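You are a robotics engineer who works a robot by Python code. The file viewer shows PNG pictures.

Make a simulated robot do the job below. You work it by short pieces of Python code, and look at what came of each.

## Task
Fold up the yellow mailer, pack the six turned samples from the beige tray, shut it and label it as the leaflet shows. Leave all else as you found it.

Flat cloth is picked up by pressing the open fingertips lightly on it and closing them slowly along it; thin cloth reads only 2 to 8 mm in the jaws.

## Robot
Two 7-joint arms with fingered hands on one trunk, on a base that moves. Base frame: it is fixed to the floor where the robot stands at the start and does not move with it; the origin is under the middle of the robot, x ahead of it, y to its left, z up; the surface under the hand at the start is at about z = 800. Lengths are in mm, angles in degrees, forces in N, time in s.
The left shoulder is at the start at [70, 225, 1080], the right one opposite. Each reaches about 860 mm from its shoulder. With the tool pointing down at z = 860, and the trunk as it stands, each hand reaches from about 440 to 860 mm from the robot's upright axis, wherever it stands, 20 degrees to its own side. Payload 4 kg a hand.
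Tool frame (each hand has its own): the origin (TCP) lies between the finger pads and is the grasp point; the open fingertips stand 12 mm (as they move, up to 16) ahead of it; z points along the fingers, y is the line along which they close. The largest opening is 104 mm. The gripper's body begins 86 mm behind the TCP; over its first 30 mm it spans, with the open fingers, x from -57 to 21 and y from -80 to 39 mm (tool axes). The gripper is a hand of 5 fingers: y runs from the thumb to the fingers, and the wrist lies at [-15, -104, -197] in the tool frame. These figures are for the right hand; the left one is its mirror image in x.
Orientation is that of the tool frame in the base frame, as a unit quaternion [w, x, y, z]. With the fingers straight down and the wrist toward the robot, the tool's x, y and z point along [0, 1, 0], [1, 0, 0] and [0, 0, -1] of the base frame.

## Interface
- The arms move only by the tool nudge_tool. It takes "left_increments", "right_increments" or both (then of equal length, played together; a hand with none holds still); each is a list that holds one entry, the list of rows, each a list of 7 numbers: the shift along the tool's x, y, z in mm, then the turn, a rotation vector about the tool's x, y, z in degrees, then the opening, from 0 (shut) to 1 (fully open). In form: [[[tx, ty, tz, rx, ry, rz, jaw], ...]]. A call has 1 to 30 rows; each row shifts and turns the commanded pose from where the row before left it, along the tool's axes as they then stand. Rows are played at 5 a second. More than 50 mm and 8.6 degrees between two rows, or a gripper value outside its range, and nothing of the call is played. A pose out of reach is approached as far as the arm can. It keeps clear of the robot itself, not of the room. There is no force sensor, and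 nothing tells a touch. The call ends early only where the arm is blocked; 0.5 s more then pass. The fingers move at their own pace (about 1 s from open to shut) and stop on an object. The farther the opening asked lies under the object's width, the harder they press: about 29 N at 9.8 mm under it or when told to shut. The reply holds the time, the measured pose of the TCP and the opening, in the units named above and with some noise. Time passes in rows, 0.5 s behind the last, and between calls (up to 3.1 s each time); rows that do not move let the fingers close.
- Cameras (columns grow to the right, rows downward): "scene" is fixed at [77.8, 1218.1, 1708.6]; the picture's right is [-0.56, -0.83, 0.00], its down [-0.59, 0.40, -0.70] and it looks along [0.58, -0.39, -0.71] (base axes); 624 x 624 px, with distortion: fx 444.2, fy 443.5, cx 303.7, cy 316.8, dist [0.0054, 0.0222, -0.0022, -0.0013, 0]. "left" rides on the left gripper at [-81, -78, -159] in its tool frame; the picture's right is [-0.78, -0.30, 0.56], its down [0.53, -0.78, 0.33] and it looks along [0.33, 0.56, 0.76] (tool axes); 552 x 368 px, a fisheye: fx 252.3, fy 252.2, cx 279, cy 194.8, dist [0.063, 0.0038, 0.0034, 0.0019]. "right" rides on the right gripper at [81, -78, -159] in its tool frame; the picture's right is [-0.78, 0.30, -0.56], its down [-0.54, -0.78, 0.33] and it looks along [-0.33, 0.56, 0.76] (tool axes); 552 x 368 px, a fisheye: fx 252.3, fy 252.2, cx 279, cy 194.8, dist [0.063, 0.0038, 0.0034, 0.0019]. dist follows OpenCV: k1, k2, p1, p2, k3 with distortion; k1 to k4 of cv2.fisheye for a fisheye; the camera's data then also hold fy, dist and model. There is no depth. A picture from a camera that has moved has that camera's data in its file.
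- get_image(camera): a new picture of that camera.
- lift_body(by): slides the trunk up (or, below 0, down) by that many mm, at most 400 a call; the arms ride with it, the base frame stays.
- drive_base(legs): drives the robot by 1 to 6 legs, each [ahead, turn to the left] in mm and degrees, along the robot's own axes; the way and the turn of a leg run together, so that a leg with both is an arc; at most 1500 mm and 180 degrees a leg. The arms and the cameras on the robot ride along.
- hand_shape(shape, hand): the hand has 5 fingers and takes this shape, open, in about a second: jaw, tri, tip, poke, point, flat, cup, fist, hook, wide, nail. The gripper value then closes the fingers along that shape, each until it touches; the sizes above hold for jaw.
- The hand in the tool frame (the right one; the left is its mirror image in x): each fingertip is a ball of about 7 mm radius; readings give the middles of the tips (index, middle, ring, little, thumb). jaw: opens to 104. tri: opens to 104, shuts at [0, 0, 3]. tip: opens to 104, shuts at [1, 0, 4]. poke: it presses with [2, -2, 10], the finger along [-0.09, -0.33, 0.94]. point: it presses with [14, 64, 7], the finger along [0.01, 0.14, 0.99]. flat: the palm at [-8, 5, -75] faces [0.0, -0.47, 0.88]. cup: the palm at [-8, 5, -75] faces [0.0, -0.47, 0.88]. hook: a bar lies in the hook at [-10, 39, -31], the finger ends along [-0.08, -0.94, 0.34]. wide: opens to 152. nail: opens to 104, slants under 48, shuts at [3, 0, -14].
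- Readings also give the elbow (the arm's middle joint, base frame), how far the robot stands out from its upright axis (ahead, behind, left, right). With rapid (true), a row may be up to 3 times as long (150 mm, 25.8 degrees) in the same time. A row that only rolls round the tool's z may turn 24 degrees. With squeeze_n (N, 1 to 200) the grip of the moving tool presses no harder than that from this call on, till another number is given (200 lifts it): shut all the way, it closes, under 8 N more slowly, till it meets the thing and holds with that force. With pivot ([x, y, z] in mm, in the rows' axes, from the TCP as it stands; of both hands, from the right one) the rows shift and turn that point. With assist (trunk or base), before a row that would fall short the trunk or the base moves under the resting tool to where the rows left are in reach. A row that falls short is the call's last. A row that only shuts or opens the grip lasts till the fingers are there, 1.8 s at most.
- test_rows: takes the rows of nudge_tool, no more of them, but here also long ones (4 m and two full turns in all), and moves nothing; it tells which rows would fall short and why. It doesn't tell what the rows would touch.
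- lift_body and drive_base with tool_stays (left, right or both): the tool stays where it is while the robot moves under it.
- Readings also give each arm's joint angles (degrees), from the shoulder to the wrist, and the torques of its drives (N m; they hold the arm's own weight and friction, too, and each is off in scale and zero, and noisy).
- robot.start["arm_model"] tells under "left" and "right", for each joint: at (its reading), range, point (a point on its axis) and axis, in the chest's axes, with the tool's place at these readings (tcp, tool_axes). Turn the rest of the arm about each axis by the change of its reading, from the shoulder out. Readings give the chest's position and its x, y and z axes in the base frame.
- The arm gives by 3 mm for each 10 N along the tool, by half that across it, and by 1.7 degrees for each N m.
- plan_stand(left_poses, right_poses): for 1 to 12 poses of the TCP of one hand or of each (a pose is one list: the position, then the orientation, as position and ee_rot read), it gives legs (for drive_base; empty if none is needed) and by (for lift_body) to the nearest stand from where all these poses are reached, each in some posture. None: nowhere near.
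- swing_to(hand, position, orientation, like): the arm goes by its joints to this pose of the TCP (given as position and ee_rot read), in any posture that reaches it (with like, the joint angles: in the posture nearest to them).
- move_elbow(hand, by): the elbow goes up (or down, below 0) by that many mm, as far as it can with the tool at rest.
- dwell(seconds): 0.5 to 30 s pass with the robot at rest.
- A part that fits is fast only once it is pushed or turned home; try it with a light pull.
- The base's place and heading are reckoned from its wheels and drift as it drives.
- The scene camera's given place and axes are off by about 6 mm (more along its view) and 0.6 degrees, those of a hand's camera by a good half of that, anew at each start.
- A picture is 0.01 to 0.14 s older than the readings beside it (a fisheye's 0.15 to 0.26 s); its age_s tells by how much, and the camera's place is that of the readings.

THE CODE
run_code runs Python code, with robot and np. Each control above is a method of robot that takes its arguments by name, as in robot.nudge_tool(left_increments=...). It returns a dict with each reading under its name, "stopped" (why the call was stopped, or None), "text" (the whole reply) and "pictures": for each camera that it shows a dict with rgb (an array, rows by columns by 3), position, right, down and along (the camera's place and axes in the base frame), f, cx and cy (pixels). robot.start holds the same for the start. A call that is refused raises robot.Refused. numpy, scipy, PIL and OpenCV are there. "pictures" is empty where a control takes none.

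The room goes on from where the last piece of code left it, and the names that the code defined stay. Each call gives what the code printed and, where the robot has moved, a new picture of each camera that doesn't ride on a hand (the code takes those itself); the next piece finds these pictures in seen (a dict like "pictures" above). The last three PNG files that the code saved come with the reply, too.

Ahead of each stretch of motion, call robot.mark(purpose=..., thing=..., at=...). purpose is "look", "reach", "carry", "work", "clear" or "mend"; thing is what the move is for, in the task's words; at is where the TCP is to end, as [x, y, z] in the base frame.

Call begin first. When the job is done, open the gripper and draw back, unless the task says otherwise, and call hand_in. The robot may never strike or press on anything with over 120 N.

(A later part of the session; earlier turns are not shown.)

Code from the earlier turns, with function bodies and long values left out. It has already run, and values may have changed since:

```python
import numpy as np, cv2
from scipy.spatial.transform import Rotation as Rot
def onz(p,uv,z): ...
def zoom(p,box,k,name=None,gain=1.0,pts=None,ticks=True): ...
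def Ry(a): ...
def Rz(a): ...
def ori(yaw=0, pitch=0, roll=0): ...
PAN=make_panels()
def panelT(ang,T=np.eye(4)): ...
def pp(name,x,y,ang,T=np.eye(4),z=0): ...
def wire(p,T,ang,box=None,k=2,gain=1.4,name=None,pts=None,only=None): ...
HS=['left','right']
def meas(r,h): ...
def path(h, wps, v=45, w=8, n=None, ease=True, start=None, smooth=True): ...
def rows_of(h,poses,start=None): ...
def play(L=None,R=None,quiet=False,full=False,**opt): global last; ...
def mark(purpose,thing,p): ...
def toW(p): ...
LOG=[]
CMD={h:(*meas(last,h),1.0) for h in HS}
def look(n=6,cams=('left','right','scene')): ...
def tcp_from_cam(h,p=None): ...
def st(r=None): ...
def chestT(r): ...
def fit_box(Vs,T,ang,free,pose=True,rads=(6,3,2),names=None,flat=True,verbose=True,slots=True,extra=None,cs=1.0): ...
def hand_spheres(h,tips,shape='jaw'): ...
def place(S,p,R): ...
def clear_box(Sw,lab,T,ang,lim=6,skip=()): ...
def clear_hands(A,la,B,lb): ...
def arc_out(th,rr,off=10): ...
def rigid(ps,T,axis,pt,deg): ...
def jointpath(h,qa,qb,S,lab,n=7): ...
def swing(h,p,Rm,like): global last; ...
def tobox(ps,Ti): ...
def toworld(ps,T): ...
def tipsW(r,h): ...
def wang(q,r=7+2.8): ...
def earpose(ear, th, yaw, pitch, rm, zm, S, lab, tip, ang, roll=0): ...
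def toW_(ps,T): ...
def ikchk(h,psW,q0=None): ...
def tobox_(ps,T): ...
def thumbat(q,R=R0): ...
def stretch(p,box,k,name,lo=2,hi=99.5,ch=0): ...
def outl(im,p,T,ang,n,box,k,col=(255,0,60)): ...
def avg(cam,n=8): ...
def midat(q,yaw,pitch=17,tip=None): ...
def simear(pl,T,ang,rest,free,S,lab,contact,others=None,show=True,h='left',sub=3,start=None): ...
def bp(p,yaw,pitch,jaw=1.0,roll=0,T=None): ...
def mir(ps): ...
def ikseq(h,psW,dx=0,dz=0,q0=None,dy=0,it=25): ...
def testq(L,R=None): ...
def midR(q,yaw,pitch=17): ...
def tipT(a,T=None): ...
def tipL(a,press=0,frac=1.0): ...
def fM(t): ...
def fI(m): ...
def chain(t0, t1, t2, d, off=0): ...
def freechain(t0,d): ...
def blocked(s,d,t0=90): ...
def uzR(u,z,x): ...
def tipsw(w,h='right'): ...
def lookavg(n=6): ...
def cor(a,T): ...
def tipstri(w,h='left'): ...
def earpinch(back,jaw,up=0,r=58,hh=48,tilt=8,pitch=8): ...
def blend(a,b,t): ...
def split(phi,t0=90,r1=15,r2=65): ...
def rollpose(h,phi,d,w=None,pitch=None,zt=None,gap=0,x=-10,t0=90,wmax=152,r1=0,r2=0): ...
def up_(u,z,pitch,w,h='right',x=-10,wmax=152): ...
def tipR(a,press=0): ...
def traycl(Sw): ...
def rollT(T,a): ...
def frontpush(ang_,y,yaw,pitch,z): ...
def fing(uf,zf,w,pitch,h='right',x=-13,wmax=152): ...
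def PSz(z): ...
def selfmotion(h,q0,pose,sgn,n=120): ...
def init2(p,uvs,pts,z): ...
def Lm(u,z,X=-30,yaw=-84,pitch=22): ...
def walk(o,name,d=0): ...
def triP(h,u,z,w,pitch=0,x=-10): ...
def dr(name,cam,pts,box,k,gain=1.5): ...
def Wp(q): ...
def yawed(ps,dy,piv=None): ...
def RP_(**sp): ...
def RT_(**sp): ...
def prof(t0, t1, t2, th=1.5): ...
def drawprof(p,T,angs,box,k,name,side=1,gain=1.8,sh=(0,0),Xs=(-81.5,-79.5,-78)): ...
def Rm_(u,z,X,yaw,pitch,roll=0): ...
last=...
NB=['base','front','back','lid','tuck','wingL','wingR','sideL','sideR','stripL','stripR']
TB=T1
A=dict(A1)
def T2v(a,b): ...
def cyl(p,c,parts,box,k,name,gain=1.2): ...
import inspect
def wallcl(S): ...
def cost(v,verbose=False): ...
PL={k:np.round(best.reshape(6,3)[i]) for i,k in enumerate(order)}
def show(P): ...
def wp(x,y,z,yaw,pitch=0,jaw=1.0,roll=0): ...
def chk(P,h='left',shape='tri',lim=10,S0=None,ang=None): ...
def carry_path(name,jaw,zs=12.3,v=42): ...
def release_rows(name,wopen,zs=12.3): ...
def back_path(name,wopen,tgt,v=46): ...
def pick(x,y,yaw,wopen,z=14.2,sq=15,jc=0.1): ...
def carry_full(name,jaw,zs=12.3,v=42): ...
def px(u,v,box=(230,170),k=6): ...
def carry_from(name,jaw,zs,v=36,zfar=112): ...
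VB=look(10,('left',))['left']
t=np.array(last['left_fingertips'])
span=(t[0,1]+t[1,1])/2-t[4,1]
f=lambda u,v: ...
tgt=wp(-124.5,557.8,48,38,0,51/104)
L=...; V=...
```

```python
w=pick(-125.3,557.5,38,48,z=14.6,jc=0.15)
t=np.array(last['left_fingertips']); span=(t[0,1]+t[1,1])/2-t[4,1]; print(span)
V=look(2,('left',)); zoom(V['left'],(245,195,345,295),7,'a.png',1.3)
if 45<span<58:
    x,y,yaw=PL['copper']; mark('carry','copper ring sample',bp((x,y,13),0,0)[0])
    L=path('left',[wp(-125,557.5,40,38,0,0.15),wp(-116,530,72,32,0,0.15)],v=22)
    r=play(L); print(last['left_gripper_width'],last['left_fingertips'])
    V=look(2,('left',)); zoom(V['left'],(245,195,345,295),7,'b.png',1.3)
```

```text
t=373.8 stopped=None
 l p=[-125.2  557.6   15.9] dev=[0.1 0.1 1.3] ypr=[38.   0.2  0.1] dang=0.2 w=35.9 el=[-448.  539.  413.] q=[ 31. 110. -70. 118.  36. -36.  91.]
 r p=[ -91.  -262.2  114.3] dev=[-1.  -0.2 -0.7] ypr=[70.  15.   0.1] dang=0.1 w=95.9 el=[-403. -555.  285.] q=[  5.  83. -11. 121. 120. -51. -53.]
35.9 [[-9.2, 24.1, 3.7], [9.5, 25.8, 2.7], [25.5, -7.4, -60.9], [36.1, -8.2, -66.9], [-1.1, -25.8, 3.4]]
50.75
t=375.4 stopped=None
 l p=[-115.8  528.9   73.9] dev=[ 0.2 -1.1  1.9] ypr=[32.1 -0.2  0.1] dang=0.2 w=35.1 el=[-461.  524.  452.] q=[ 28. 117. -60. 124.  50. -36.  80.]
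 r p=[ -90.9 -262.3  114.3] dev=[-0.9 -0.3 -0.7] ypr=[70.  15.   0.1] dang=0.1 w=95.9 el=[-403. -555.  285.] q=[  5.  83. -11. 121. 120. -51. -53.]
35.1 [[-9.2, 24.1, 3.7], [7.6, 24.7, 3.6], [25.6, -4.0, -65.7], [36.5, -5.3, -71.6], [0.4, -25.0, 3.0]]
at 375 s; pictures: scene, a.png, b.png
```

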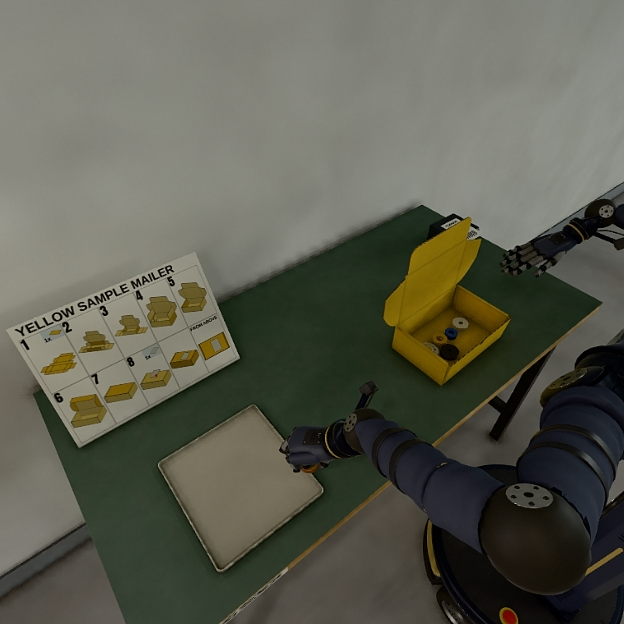

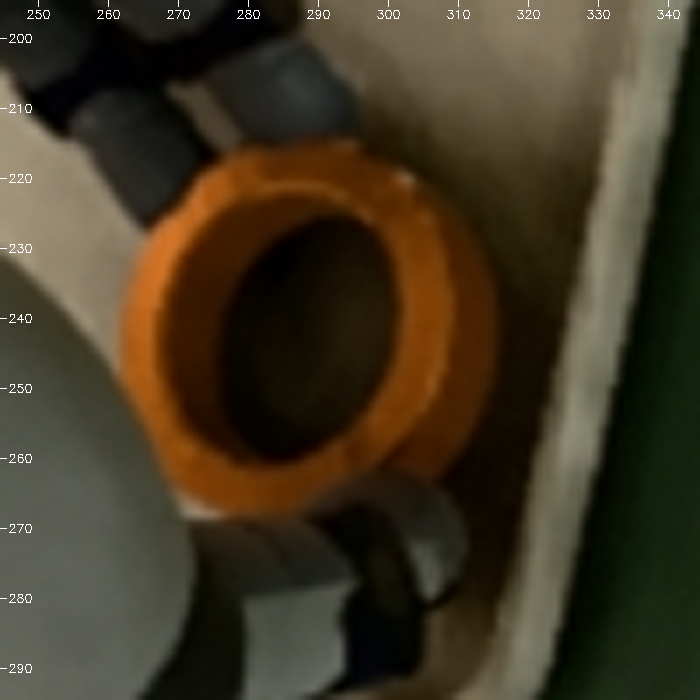

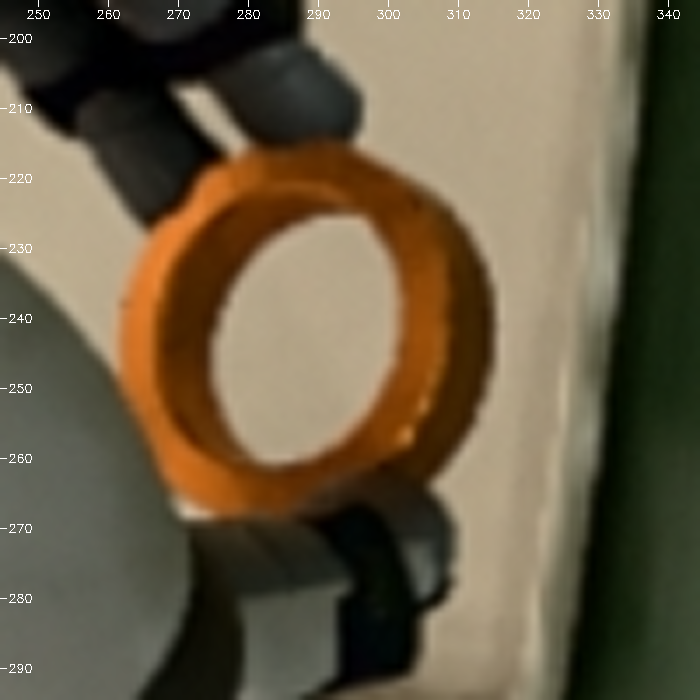

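```python
HELD=35; PL['copper']=np.array([-33,-57,-74.])
L=carry_from('copper',0.15,12.0,v=40,zfar=116); print(chk(L),ikseq('left',L),len(L))
if testq(L):
    r=play(L); print(last['left_gripper_width'],last['left_fingertips'])
    V=look(3,('left',)); zoom(V['left'],(130,70,500,368),3,'a.png',1.3)
```

```text
{} (array([96, 32, 67,  8, 85, 43, 96]), np.float64(0.0), array([ 60,  27, -79, 114,  56, -61,  13]), array([-147.,  350.,  179.])) 23
OK
t=380.6 stopped=None
 l p=[-76.8 -56.9  16.1] dev=[2.2 2.1 2.6] ypr=[-72.   -0.   -0.1] dang=0.2 w=34.8 el=[-189.  321.  105.] q=[ 44.  22. -60. 114.  51. -75.   2.]
 r p=[ -91.1 -262.4  114.3] dev=[-1.1 -0.4 -0.7] ypr=[70.  15.   0.1] dang=0.1 w=95.9 el=[-403. -556.  286.] q=[  6.  83. -11. 121. 121. -52. -53.]
34.8 [[-10.0, 22.9, 4.3], [8.1, 24.3, 2.8], [25.6, -4.0, -65.7], [36.5, -5.3, -71.6], [0.4, -25.0, 3.0]]
at 381 s; pictures: scene, a.png
```

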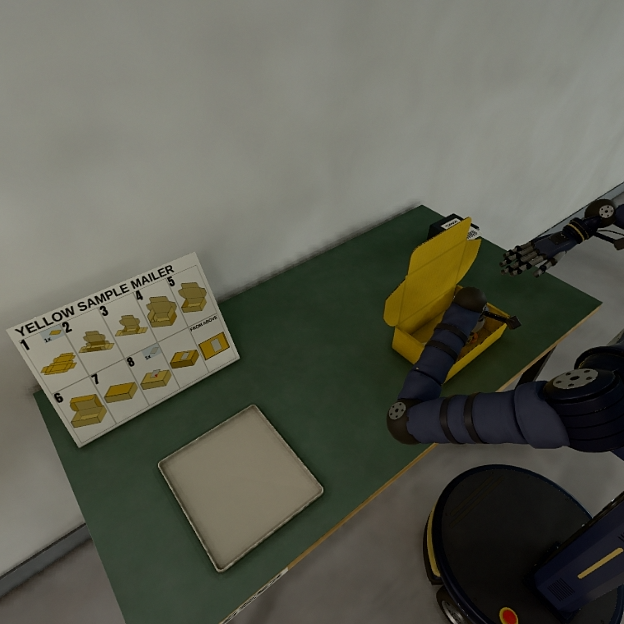

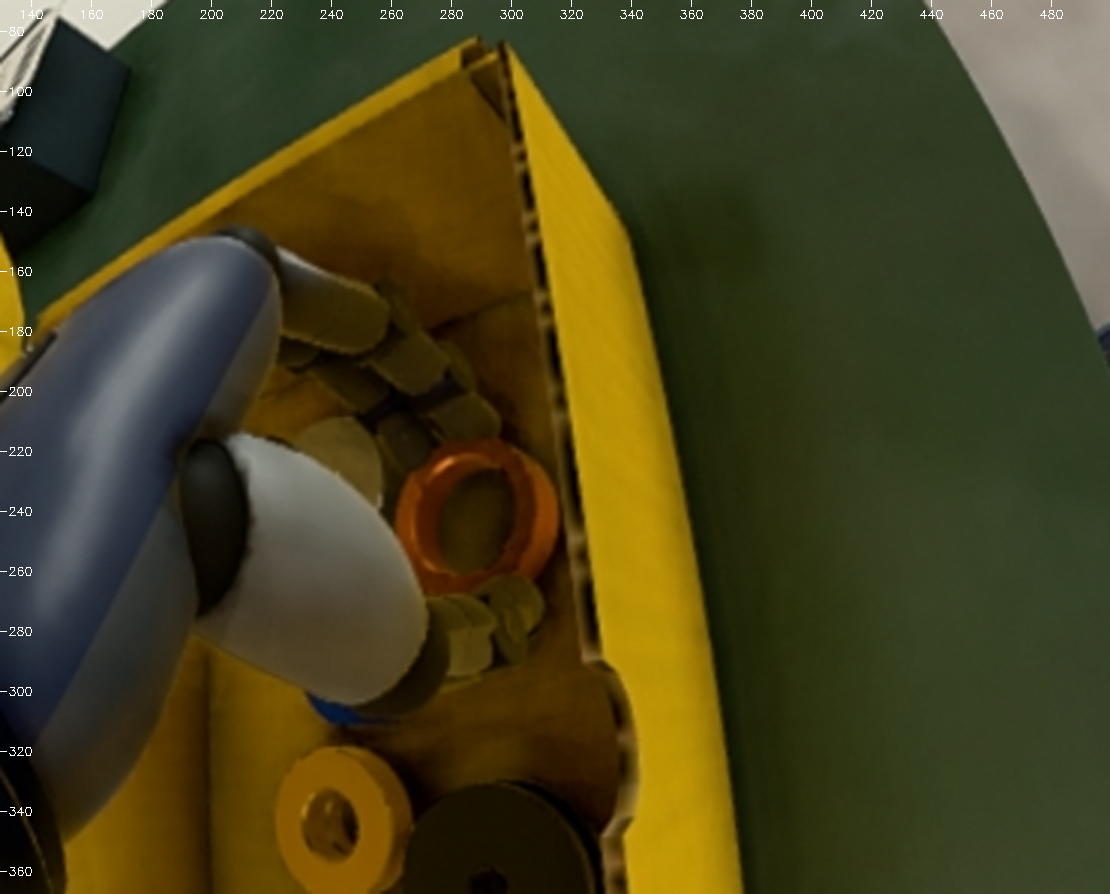

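```python
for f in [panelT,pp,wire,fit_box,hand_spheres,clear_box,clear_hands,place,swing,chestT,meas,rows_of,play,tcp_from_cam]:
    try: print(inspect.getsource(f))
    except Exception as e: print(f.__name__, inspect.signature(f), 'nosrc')
print(A)
for k,v in PAN.items(): print(k,v)
print(TB)
S,l=hand_spheres('left',tipstri(60),'tri')
for s,n in zip(S,l): print(n,np.round(s))
```

```text
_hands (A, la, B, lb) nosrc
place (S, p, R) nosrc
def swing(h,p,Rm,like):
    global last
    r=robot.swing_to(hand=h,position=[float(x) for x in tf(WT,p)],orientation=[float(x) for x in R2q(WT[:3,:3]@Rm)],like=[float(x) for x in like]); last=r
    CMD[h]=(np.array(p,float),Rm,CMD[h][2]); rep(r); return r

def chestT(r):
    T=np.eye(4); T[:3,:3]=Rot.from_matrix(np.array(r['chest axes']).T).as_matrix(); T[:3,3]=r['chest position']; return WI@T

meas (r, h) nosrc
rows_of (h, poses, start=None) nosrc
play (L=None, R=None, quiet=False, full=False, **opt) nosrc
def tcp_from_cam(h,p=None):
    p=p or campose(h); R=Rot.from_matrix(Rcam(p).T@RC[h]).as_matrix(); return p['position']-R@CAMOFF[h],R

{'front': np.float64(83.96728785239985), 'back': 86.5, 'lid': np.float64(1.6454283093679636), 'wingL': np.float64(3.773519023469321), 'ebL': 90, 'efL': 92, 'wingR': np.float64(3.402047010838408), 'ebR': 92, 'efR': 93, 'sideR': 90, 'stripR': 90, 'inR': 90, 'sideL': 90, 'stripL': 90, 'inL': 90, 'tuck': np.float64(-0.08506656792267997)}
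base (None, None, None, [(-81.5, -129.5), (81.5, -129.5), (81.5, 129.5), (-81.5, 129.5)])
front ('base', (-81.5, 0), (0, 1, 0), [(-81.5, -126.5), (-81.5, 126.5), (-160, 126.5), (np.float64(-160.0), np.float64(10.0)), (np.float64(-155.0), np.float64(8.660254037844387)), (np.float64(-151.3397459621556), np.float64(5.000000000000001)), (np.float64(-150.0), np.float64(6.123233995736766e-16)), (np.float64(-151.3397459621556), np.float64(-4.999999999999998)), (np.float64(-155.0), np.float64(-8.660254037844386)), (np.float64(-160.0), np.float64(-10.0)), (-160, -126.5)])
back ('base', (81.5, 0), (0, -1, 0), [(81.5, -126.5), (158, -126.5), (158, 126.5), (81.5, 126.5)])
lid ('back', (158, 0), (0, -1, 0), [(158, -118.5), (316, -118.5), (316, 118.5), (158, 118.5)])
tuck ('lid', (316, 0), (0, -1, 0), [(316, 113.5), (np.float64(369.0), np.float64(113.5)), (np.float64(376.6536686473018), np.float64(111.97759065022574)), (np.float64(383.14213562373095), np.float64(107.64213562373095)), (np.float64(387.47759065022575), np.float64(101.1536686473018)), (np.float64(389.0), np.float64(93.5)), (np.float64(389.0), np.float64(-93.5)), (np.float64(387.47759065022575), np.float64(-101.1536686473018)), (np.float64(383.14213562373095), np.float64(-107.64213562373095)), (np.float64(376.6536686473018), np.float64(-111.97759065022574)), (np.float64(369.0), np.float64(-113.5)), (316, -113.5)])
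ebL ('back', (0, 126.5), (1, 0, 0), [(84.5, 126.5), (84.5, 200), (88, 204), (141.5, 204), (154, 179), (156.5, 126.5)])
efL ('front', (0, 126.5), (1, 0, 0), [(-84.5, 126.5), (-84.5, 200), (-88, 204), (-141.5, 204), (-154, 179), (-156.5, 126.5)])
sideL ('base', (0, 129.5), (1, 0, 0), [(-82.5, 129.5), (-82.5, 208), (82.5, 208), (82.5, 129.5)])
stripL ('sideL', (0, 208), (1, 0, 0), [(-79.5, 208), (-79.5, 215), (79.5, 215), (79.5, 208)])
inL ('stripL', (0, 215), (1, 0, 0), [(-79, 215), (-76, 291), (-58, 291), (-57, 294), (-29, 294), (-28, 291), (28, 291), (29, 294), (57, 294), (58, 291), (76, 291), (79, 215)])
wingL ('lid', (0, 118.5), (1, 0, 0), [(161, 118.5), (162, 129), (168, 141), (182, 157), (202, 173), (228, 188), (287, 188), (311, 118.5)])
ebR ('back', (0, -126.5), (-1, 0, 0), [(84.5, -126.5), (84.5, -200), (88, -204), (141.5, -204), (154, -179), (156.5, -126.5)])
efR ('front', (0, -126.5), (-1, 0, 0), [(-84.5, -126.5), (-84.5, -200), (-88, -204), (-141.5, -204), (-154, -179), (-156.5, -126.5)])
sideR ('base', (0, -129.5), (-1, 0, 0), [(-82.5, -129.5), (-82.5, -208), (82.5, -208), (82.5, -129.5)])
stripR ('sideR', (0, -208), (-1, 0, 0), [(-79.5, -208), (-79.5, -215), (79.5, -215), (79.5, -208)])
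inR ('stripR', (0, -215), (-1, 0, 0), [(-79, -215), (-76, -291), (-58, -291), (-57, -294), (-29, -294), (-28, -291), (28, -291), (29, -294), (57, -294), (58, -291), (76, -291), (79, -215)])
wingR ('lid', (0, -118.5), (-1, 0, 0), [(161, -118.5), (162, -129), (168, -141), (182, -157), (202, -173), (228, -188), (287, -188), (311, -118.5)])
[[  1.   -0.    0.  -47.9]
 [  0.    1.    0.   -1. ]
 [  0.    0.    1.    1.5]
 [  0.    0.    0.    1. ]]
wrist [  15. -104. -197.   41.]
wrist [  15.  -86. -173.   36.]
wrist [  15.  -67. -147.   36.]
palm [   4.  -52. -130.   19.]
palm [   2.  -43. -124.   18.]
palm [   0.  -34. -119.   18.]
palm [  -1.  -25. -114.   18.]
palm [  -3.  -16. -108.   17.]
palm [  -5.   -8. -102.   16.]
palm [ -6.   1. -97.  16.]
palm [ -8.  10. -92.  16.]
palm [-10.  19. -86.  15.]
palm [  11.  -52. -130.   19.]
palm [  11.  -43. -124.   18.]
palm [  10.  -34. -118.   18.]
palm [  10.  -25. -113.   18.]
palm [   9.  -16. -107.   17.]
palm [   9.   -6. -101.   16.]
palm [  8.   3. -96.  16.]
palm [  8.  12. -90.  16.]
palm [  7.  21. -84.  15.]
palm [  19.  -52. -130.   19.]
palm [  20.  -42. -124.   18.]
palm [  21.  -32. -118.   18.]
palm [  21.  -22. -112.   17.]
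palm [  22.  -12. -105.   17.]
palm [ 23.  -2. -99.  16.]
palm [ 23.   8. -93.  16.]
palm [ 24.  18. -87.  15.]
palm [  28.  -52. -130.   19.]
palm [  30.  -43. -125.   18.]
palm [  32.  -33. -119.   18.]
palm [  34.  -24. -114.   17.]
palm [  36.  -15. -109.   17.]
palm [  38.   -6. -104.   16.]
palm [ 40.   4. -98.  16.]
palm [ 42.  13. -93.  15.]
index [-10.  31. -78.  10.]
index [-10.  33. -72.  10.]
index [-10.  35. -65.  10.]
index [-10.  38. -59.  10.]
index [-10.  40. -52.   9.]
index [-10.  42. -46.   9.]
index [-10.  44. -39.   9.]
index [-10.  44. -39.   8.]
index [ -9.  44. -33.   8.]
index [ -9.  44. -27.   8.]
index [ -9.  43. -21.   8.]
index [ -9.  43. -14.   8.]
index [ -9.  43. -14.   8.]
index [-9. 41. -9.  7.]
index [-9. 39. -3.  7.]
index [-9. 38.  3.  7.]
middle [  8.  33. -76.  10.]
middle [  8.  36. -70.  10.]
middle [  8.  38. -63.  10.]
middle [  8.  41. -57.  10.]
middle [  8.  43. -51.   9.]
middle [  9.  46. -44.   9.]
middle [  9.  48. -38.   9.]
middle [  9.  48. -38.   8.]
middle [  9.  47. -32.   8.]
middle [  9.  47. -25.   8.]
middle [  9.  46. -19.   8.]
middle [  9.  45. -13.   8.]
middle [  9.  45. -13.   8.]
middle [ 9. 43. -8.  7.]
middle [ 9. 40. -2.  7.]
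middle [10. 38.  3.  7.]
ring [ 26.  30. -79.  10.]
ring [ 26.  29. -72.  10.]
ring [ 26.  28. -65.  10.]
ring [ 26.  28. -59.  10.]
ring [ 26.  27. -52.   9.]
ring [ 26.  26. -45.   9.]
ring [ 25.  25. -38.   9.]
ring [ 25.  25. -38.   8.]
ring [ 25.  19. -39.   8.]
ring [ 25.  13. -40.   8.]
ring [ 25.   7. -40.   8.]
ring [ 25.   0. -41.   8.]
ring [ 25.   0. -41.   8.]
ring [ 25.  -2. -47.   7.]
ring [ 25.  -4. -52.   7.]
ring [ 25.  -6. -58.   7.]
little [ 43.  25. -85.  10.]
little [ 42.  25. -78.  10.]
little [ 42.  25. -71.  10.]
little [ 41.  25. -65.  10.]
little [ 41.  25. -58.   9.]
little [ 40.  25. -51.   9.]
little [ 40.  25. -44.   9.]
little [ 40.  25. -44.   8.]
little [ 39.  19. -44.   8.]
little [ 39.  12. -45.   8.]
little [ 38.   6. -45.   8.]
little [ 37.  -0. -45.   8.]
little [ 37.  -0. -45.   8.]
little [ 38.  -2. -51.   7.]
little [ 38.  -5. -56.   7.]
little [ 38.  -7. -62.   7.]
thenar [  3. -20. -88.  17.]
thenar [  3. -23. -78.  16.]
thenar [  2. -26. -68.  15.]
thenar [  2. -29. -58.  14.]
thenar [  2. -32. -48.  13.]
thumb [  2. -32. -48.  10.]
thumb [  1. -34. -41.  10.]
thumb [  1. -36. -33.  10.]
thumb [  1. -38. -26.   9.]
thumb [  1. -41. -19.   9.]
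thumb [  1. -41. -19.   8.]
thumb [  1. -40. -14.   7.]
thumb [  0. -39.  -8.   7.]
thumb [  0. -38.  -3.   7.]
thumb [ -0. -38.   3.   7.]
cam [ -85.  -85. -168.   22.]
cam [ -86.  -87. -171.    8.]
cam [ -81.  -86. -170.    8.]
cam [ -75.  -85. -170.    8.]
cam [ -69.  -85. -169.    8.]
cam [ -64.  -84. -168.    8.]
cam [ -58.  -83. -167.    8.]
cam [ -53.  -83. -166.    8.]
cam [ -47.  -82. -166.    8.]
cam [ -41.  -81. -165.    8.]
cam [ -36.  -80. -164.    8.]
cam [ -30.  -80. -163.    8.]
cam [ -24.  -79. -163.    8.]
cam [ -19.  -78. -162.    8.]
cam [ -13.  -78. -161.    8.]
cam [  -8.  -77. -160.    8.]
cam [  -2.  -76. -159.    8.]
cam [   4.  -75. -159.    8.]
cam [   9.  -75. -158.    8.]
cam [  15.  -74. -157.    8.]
at 381 s; pictures: none, as the robot has not moved
```

```python
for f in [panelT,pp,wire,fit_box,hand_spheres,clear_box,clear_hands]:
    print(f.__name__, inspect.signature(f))
try:
    o=panelT(A); print(type(o), list(o.keys()) if isinstance(o,dict) else o)
except Exception as e: print(e)
print(NB)
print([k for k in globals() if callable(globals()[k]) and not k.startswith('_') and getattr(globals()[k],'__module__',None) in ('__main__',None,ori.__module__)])
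print(last['chest position'],last['trunk travel left (down, up)'] if 'trunk travel left (down, up)' in last else last.keys())
```

```text
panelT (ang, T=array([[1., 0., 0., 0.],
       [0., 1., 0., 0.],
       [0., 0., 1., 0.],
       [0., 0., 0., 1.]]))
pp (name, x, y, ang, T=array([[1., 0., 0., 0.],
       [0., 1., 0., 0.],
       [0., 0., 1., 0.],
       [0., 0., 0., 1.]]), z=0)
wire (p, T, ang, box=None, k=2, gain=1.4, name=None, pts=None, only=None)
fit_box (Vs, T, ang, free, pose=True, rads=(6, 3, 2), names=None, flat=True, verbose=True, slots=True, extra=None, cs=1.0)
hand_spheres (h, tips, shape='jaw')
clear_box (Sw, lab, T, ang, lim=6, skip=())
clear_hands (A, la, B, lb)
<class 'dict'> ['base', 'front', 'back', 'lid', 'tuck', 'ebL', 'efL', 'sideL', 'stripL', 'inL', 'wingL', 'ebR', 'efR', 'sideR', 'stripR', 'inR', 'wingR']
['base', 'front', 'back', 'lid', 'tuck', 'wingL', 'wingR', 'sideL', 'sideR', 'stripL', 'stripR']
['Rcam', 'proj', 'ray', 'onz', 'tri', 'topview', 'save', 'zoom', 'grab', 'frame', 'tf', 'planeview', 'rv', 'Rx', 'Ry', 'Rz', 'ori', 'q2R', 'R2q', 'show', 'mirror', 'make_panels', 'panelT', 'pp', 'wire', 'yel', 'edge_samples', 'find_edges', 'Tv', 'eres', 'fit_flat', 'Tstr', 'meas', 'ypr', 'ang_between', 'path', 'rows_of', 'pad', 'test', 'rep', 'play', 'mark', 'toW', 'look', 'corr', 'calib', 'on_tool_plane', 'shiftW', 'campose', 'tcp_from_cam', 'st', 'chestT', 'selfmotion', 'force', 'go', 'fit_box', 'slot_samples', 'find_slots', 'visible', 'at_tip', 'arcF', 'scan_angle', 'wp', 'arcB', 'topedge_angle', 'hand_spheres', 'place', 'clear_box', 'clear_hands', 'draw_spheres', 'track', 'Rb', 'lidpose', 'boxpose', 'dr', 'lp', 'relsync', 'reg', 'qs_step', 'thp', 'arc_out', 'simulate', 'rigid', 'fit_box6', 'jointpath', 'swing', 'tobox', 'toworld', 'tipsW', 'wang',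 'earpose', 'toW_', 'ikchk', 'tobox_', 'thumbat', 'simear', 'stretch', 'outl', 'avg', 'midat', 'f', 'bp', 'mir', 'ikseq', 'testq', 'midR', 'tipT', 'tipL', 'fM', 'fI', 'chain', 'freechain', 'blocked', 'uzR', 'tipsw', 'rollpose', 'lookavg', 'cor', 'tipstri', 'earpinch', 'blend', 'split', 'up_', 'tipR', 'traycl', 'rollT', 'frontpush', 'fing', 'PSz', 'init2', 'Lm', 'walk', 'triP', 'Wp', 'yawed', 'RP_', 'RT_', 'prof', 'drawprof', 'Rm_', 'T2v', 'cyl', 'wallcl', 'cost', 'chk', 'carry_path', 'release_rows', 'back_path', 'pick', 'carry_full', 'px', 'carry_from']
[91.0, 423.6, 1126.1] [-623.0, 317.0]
at 381 s; pictures: none, as the robot has not moved
```

```python
def simwing(sched,mu,u0=82,d0=60,u1=112,d1=50,bias=0,kc=1.0,verbose=False):
    # lid frame: hinge at origin, X back, Y left, z up ; phi forward lean
    k=0.0217; q=np.array([0.,3.,3.]); Lc=np.array([237,150,150.]); rest=np.zeros(3); qmax=np.zeros(3); band=4
    def wingT(phi,th):
        R=Ry(-phi); eu=R@np.array([0,0,1.]); ed=R@np.array([-np.sin(np.radians(th)),np.cos(np.radians(th)),0]); n=R@np.array([np.cos(np.radians(th)),np.sin(np.radians(th)),0]); return eu,ed,n
    def ball(tc):
        s=np.clip((tc-35)/60,0,1); s=s*s*(3-2*s); u=u0+(u1-u0)*s; d=d0+(d1-d0)*s-bias*np.sin(np.radians(min(tc*2.5,180)))
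        eu,ed,n=wingT(0,tc); return u*eu+d*ed+8.5*n
    anc=[None,None]; out=[]
    for tl,tr in sched:
        for it in range(60):
            Q=np.zeros(3); Q[0]+=0.33*(100*np.sin(np.radians(q[0]))+15*np.cos(np.radians(q[0]))); F=[0,0]; D=[0,0]
            for i,tc in enumerate((tl,tr)):
                b=ball(tc); eu,ed,n=wingT(q[0],q[1+i]); pen=8.5-b@n; loc=np.array([b@eu,b@ed]); D[i]=loc[1]
                if pen<=0: anc[i]=None; continue
                N=kc*pen
                if anc[i] is None: anc[i]=loc.copy()
                t=kc*(loc-anc[i]); m=np.linalg.norm(t)
                if m>mu*N: t*=mu*N/m; anc[i]=loc-t/kc
                f=-N*n+t[0]*eu+t[1]*ed; c=b-8.5*n; F[i]=N
                M=np.cross(c,f); Q[0]+=-M[1]; Q[1+i]+=M@eu
            for j in range(3):
                qmax[j]=max(qmax[j],q[j]); rest[j]=max(0,0.8*(qmax[j]-20.75)); e=Q[j]/(k*Lc[j])-(q[j]-rest[j])
                q[j]+=np.sign(e)*max(abs(e)-band,0)*(0.03 if j==0 else 0.06)
        out.append((tl,tr,*q,*F,*D))
    return np.array(out)
print(np.round(Ry(-10)@[0,0,1],2))
for lag in (0,35,55):
  for mu in (0.4,0.8):
    tt=np.arange(0,97+lag+0.1,1.0); sc=[(min(t,97),min(max(t-lag,0),97)) for t in tt]
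    o=simwing(sc,mu); print(lag,mu,'max lid',o[:,2].max().round(1),'end',o[-1,2:].round(1),'min d',o[:,7:].min().round(0))
```

```text
[-0.2  0.   1. ]
0 0.4 max lid 28.0 end [28.   4.3  4.3  0.5  0.5  1.7  1.7] min d 2.0
0 0.8 max lid 28.0 end [28.   4.3  4.3  0.5  0.5  1.7  1.7] min d 2.0
35 0.4 max lid 28.1 end [28.   7.   4.1  0.4  0.5  1.4  1.8] min d 1.0
35 0.8 max lid 28.0 end [28.  14.   4.4  0.4  0.6  0.4  1.7] min d 0.0
55 0.4 max lid 28.1 end [28.   6.9  4.1  0.4  0.5  1.4  1.8] min d 1.0
55 0.8 max lid 28.0 end [28.  14.4  4.3  0.4  0.6  0.3  1.8] min d 0.0
at 381 s; pictures: none, as the robot has not moved
```

```python
def hs(h,psi,delta=0,rho=0):
    a,d=np.radians(psi),np.radians(delta)
    z=np.array([np.cos(d)*np.cos(a),np.cos(d)*np.sin(a),-np.sin(d)]); y=np.array([-np.sin(a),np.cos(a),0]); R=np.c_[np.cross(y,z),y,z]@Rz(rho)
    return R if h=='left' else np.diag([1,-1,1])@R@np.diag([-1,1,1])
def AA(**k): a=dict(A); a.update(k); return a
def lidR(ang,T=None):   # rotation of the lid from truly upright, in W
    P=panelT(ang,TB if T is None else T)['lid']; return P[:3,:3]@Ry(-90).T
print(np.round(lidR(A),3))
def wingthumb(h,th,u,d,w,psi=-105,delta=12,rho=0,lid=None,T=None,off=8.5,follow=1.0):
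    T=TB if T is None else T; s=1 if h=='left' else -1; k='wingL' if s>0 else 'wingR'
    a=AA(**{k:th}); 
    if lid is not None: a['lid']=lid
    c=pp(k,158+u,s*(118.5+d),a,T,z=-off); R=lidR(AA(lid=A['lid']+(a['lid']-A['lid'])*follow),T)@hs(h,psi,delta,rho)
    return (np.ravel(c)-R@np.array([0,-(w/2+8.5),2.8]),R,w/104)
def tuckpinch(th,r,y,skew,yaw=0,w=0,lid=None):
    a=AA(tuck=th)
    if lid is not None: a['lid']=lid
    c=np.ravel(pp('tuck',316+r,y,a,TB)); beta=th+a['lid']+a['back']-90; R=TB[:3,:3]@ori(0,beta+skew,0)@Rz(-yaw)
    return (c-R@np.array([0,0,3.2]),R,w/104)
print(np.round(pp('wingL',158+110,118.5+60,A,np.eye(4),z=-8.5),1),np.round(pp('wingL',158+110,118.5+60,A,np.eye(4),z=0),1))
for dz in (0,60,120):
    L=path('left',[bp((-33,-57,110),-74,0),bp((-10,10,250),-35,8),tuckpinch(0,100,40,15,w=40),tuckpinch(0,52,40,15)],v=40)
    L2=[tuckpinch(t,52,40,15-0.33*t) for t in range(0,101,8)]
    q=ikseq('left',L,dz=dz); print(dz,'reach',q); q2=ikseq('left',L2,dz=dz,q0=q[2]); print('  fold',q2)
    R1=path('right',[wingthumb('right',0,110,100,48),wingthumb('right',0,110,60,48)],v=40); q=ikseq('right',R1,dz=dz); print('  r reach',q)
    R2=[wingthumb('right',t,110,60-t*0.11,48) for t in range(0,97,8)]; q=ikseq('right',R2,dz=dz,q0=q[2]); print('  r fold',q)
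    R3=[wingthumb('right',96,110,49,48,lid=l) for l in range(0,56,5)]; q=ikseq('right',R3,dz=dz,q0=q[2]); print('  r close',q)
```

```text
[[ 1. -0.  0.]
 [ 0.  1.  0.]
 [-0.  0.  1.]]
[ 94.3 178.9 186.2] [ 85.8 178.4 186.4]
0 reach (array([48, 47, 52, 14, 92, 28, 82]), np.float64(0.0), array([118,  29, -95, 115,  65, -86,  90]), array([-147.,  360.,  465.]))
  fold (array([52, 41, 38,  4, 87,  1, 57]), np.float64(63.6), array([ 16,  18, -58, 132, -77, -66,  64]), array([-313.,  307.,   23.]))
  r reach (array([ 75,  53, 128,  25,  50,  34, 126]), np.float64(0.0), array([ 35,  30,  -9,  83, 103, -73,  24]), array([-244., -395.,  103.]))
  r fold (array([ 91,  53, 137,  42,  61,  42, 138]), np.float64(0.0), array([ 25,  31, -10, 102,  98, -65,  34]), array([-284., -397.,   77.]))
  r close (array([ 68,  39, 136,  33,  53,  46, 136]), np.float64(0.0), array([  2,  16,   6, 110, 111, -69, -35]), array([-394., -322.,   10.]))
60 reach (array([ 55,  46,  50,  10, 101,  28,  77]), np.float64(0.0), array([110,  29, -97, 119,  56, -87,  95]), array([-131.,  361.,  485.]))
  fold (array([60, 41, 42,  6, 76,  1, 62]), np.float64(3.0), array([  9,  20, -57, 125, -88, -62,  77]), array([-353.,  315.,   75.]))
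  r reach (array([ 70,  50, 129,  28,  54,  34, 120]), np.float64(0.0), array([ 31,  27,  -8,  78, 102, -73,  15]), array([-256., -381.,  143.]))
  r fold (array([ 86,  50, 138,  47,  62,  42, 147]), np.float64(0.0), array([ 20,  28,  -9,  97,  98, -65,  25]), array([-305., -380.,  117.]))
  r close (array([ 65,  37, 137,  39,  52,  43, 126]), np.float64(0.0), array([ -1,  14,   6, 101, 112, -72, -46]), array([-407., -311.,   66.]))
120 reach (array([ 65,  45,  49,   9, 112,  27,  75]), np.float64(0.0), array([100,  29, -98, 120,  46, -88,  97]), array([-118.,  361.,  493.]))
  fold (array([71, 42, 47, 10, 68,  5, 68]), np.float64(0.0), array([  6,  21, -59, 116, -96, -64,  90]), array([-369.,  323.,  135.]))
  r reach (array([ 68,  47, 129,  33,  56,  34, 113]), np.float64(0.0), array([ 28,  24,  -7,  71, 102, -74,   6]), array([-263., -365.,  190.]))
  r fold (array([ 83,  47, 138,  53,  62,  41, 158]), np.float64(0.0), array([ 17,  24,  -9,  91,  98, -66,  14]), array([-319., -363.,  162.]))
  r close (array([ 65,  36, 138,  48,  50,  40, 115]), np.float64(0.0), array([ -1,  13,   5,  91, 114, -75, -57]), array([-409., -302.,  124.]))
at 381 s; pictures: none, as the robot has not moved
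```

```python
def tuckpinch(th,r,y,skew,delta,w=0,lid=None,back=0,dn=0):
    a=AA(tuck=th)
    if lid is not None: a['lid']=lid
    c=np.ravel(pp('tuck',316+r,y,a,TB,z=dn)); beta=th+a['lid']+a['back']-90; R=TB[:3,:3]@Ry(-(beta+skew))@hs('left',-90,delta)
    return (c-R@np.array([0,0,3.2+back]),R,w/104)
def chk2(P,angs,h='left',lim=12,skip=('table','base'),ww=None):
    out={}
    for i,(p,R,j) in enumerate(P):
        S,l=hand_spheres(h,tipstri(j*104 if ww is None else ww,h),'tri'); a=angs[i] if isinstance(angs,list) else angs
        for k,v in clear_box(place(S,p,R),l,TB,a,lim=lim).items(): out[k]=min(out.get(k,99),v)
    return out
for dz in (0,80):
  for de in (25,45):
    L=path('left',[bp((-33,-57,110),-74,0),bp((-25,60,230),-70,25),tuckpinch(0,50,85,5,de,w=40,back=50),tuckpinch(0,50,85,5,de,w=40)],v=40)
    ths=list(range(0,105,8)); L2=[tuckpinch(t,50,85,5-0.2*t,de,w=3) for t in ths]
    q=ikseq('left',L,dz=dz); print(dz,de,'reach',q,len(L)); q2=ikseq('left',L2,dz=dz,q0=q[2]); print('  fold',q2); 
    if dz==0: print('  ',chk2(L,A),chk2(L2,[AA(tuck=t) for t in ths]))
```

```text
0 25 reach (array([97, 47, 75, 10, 65, 43, 92]), np.float64(0.0), array([ 50,  56, -36, 122,  72, -45,  80]), array([-250.,  486.,  215.])) 22
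  fold (array([ 78,  70, 111,  12,  92,  70,  92]), np.float64(0.0), array([ 13,  47, -31, 114,  16,  35,  43]), array([-340.,  456.,  106.]))
   {'thumb-base': 12, 'middle-base': 11, 'index-base': 11, 'middle-inR': 7, 'index-inR': 6, 'index-efR': 9, 'middle-stripR': 9, 'index-stripR': 7, 'middle-tuck': -2, 'index-tuck': 5} {'thumb-tuck': 2, 'middle-tuck': -3, 'index-tuck': -1}
0 45 reach (array([92, 47, 75, 10, 74, 43, 90]), np.float64(0.0), array([ 76,  56, -56, 121,  71, -60,  82]), array([-216.,  484.,  289.])) 21
  fold (array([61, 45, 91,  2, 93, 55, 80]), np.float64(0.0), array([ -5,  22, -10, 126, -31,  19,  66]), array([-420.,  340.,   18.]))
   {'thumb-base': 12, 'middle-base': 11, 'index-base': 11, 'middle-inR': 7, 'index-inR': 6, 'index-efR': 9, 'middle-stripR': 9, 'index-stripR': 7, 'middle-tuck': 0, 'index-tuck': 10} {'thumb-tuck': 1, 'middle-tuck': -3, 'index-tuck': -1}
80 25 reach (array([102,  46,  77,  10,  69,  47,  98]), np.float64(0.0), array([ 36,  55, -35, 121,  66, -37,  74]), array([-279.,  483.,  255.])) 22
  fold (array([ 74,  68, 109,  17,  98,  68,  98]), np.float64(0.0), array([ 12,  45, -38, 103,  16,  47,  37]), array([-345.,  445.,  172.]))
80 45 reach (array([105,  46,  77,  10,  84,  47,  92]), np.float64(0.0), array([ 57,  55, -49, 123,  60, -56,  80]), array([-234.,  481.,  307.])) 21
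  fold (array([ 55,  41,  98,   7, 104,  59,  87]), np.float64(0.0), array([-10,  18, -10, 114, -23,  32,  51]), array([-447.,  320.,   92.]))
at 381 s; pictures: none, as the robot has not moved
```

```python
HELD=0
mark('clear','copper ring sample',bp((-33,-57,92),0,0)[0])
r=play(release_rows('copper',50,zs=12),quiet=True); print(last['left_gripper_width'])
c0=np.array(last['chest position'])
r=robot.lift_body(by=80); last=r; LOG.append(r); print(r['stopped'],np.array(r['chest position'])-c0)
for h in HS: CMD[h]=(CMD[h][0]+[0,0,80],CMD[h][1],CMD[h][2])
st()
V=look(5)
zoom(V['scene'],(360,200,540,400),5,'b.png',1.4); zoom(V['left'],(60,0,552,368),2,'a.png',1.4); zoom(V['right'],(0,0,552,368),2,'c.png',1.4)
```

```text
49.9
None [ 1.2  0.3 78.7]
  l cmd [-79.1 -59.   94. ] cam dev [ 1.4 -0.1  0.8] rot [ 0.1 -0.   0.2] meas dev [2.7 0.1 1.8] w 49.9 idx [-8.6, 32.0, 3.7] th [-0.2, -33.8, 3.5] tq [13.77, -1.37, 5.47, 5.18, 0.11, 0.68, 0.13]
  r cmd [ -90. -262.  195.] cam dev [-1.3 -2.4 -1.4] rot [-0.1  0.2  0.1] meas dev [-0.4 -1.7 -1. ] w 95.9 idx [11.4, 95.7, -24.2] th [40.7, 56.3, -46.3] tq [4.23, 15.23, 7.38, 0.51, 0.53, 0.32, 0.08]
at 384 s; pictures: scene, b.png, a.png, c.png
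```

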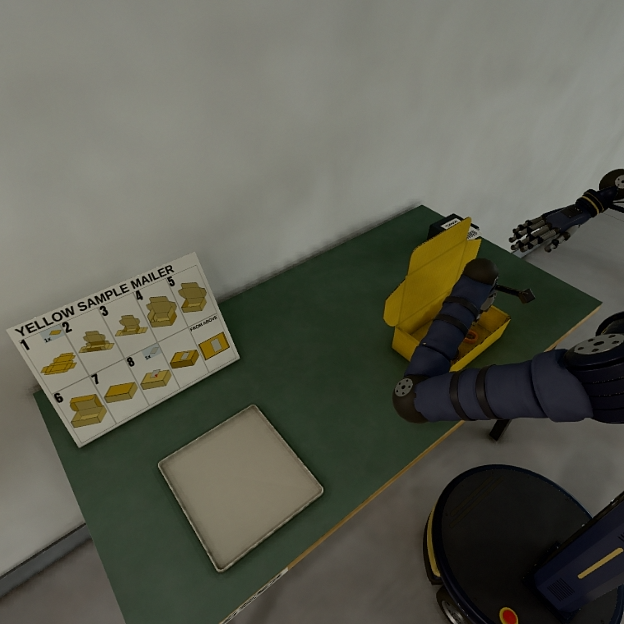

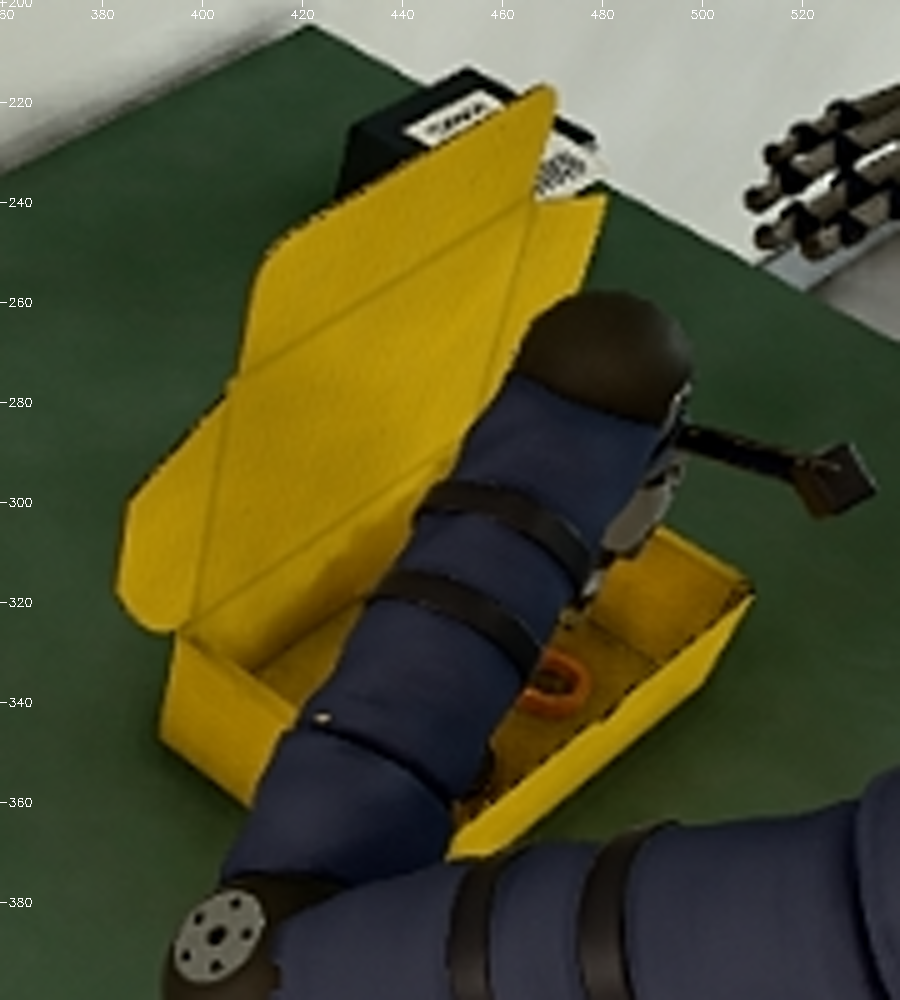

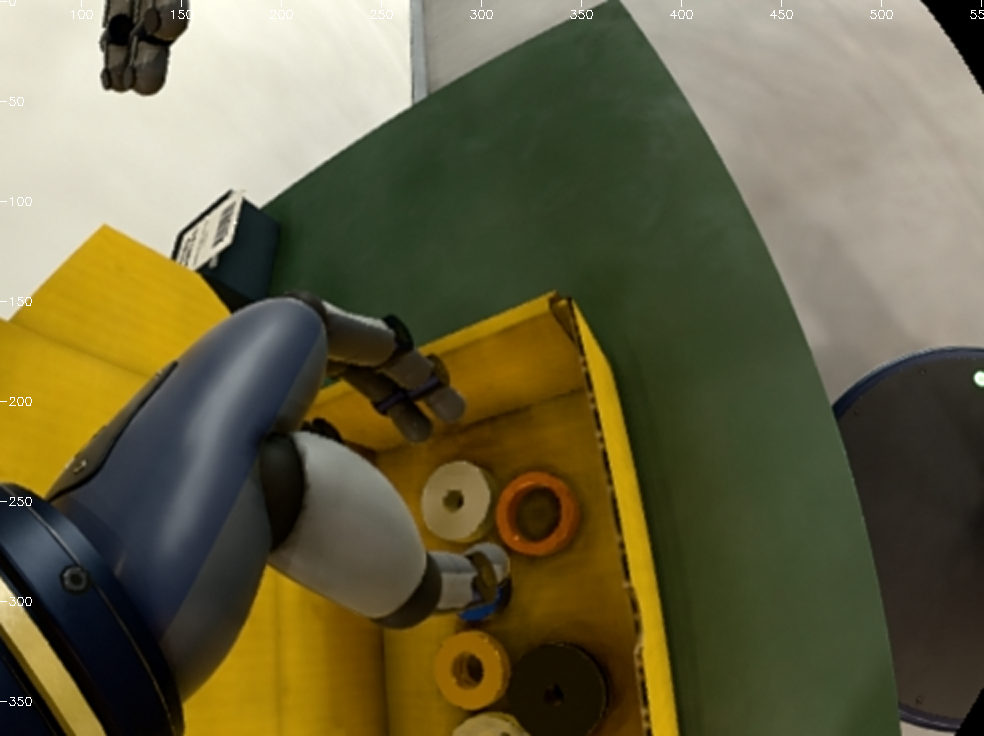

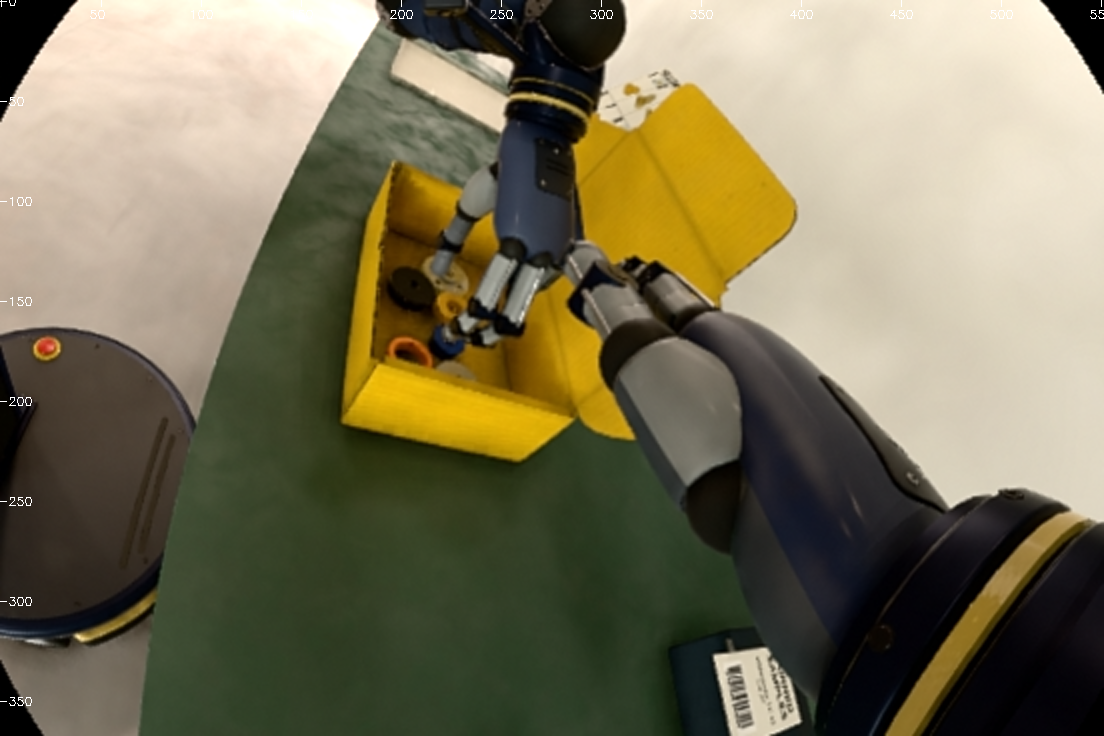

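```python
VLAB=V
r=robot.hand_shape(shape='tri',hand='right'); last=r; LOG.append(r); CMD['right']=(CMD['right'][0],CMD['right'][1],1.0)
pre=tuckpinch(0,50,85,5,25,w=44,back=45)
wl=[bp((-28,-20,150),-72,10,0.45),bp((-5,95,265),-72,35,0.43),tuckpinch(0,50,85,5,25,w=44,back=85,dn=12),pre]
wr=[wingthumb('right',0,110,125,48,off=-20),wingthumb('right',0,110,105,48,off=22),wingthumb('right',0,110,62,48,off=24)]
wr[0]=(wr[0][0],Rot.from_rotvec(0.6*Rot.from_matrix(wr[1][1]@CMD['right'][1].T).as_rotvec()).as_matrix()@CMD['right'][1],0.6)
L=path('left',wl,v=40); R=path('right',wr,v=40); n=max(len(L),len(R)); print(len(L),len(R))
L=path('left',wl,n=n); R=path('right',wr,n=n)
print(chk2(L,A),chk2(R,A,'right')); testq(L,R)
show(R[::3])
```

```text
20 15
{} {}
OK
[ -82.9 -261.2  194.7] [69.3 15.5  1.6] 0.98
[ -31.  -254.4  192.1] [63.9 18.5 14.6] 0.85
[  16.5 -246.5  189.9] [58.3 20.5 28.9] 0.73
[  52.7 -238.1  188.3] [52.3 21.  43.4] 0.63
[  78.8 -230.7  187.4] [44.3 18.9 57.9] 0.54
[  98.5 -222.9  186.8] [28.8  8.9 71.8] 0.47
[ 103.3 -183.8  186.6] [ 8.1 -8.9 78.3] 0.46
at 384 s; pictures: scene
```

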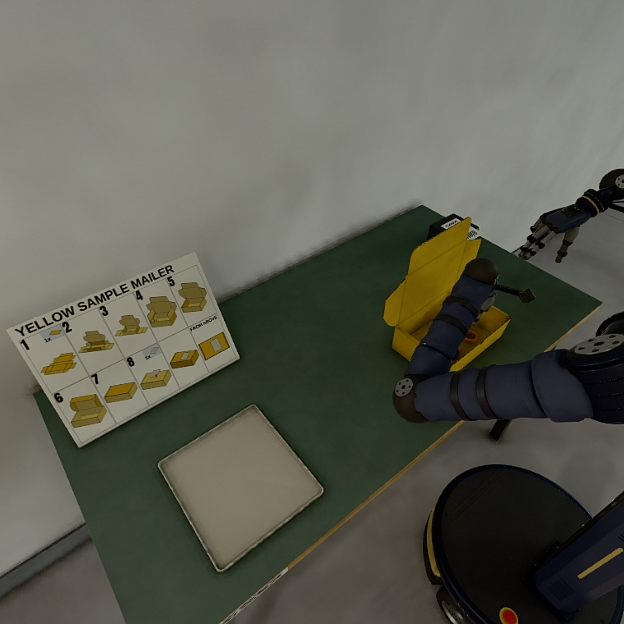

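```python
def fixjaw(h,P):
    j=CMD[h][2]; jf=P[-1][2]; out=[]
    for p,R,jj in P:
        if abs(jj-j)*104>=4: j=jf if abs(jf-jj)*104<4 else jj
        out.append((p,R,j))
    return out
mark('reach','tuck flap of the mailer',tuckpinch(0,50,85,5,25)[0])
r=play(fixjaw('left',L),fixjaw('right',R),squeeze_n=15); st()
V=look(5)
T1,A1=fit_box([V['scene'],V['left'],V['right']],TB,A,['lid','tuck','wingL','wingR','front'],rads=(4,3,2),names=NB)
wire(V['left'],T1,A1,(0,0,552,368),2,name='a.png'); wire(V['right'],T1,A1,(0,0,552,368),2,name='c.png'); wire(V['scene'],T1,A1,(350,170,550,400),4,name='b.png')
```

```text
t=389.0 stopped=None
 l p=[ 41.8 129.6 308.3] dev=[ 2.1 -1.   2.2] ypr=[ -4.2   7.  -64.9] dang=0.4 w=44.1 el=[-300.  500.  266.] q=[ 32.  59. -26. 120.  78. -39.  66.]
 r p=[ 101.7 -172.5  186.9] dev=[-1.7 -1.5  0.3] ypr=[ 8.4 -8.7 78.5] dang=0.2 w=47.6 el=[-250. -429.  209.] q=[ 38.  39. -33.  71. 126. -60.   4.]
  l cmd [ 39.7 130.6 306.1] cam dev [ 1.8 -1.3  1.3] rot [-0.   0.   0.2] meas dev [ 2.1 -1.   2.2] w 44.1 idx [-9.4, 29.2, 3.8] th [-0.1, -30.0, 3.3] tq [10.95, 7.33, 6.34, 3.13, -0.02, 1.14, 0.08]
  r cmd [ 103.4 -171.   186.6] cam dev [-2.7 -2.4 -0.8] rot [0.  0.1 0. ] meas dev [-1.7 -1.5  0.3] w 47.6 idx [8.8, 31.5, 4.0] th [0.1, -31.8, 3.1] tq [8.99, 7.83, 6.1, 3.04, 0.61, 0.14, -0.01]
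([-48.0, -3.0, 1.5], [1.93, 0.0, 0.0]) {'front': 84.3, 'back': 86.5, 'lid': 1.8, 'wingL': 2.3, 'ebL': 90.0, 'efL': 92.0, 'wingR': 2.1, 'ebR': 92.0, 'efR': 93.0, 'sideR': 90.0, 'stripR': 90.0, 'inR': 90.0, 'sideL': 90.0, 'stripL': 90.0, 'inL': 90.0, 'tuck': -1.0} [84, 75, 66] 0.14 [[0.0, 0.0, 0.0], [-1.0, -0.5, -0.6], [-0.2, -0.5, -1.2]]
at 389 s; pictures: scene, a.png, c.png, b.png
```

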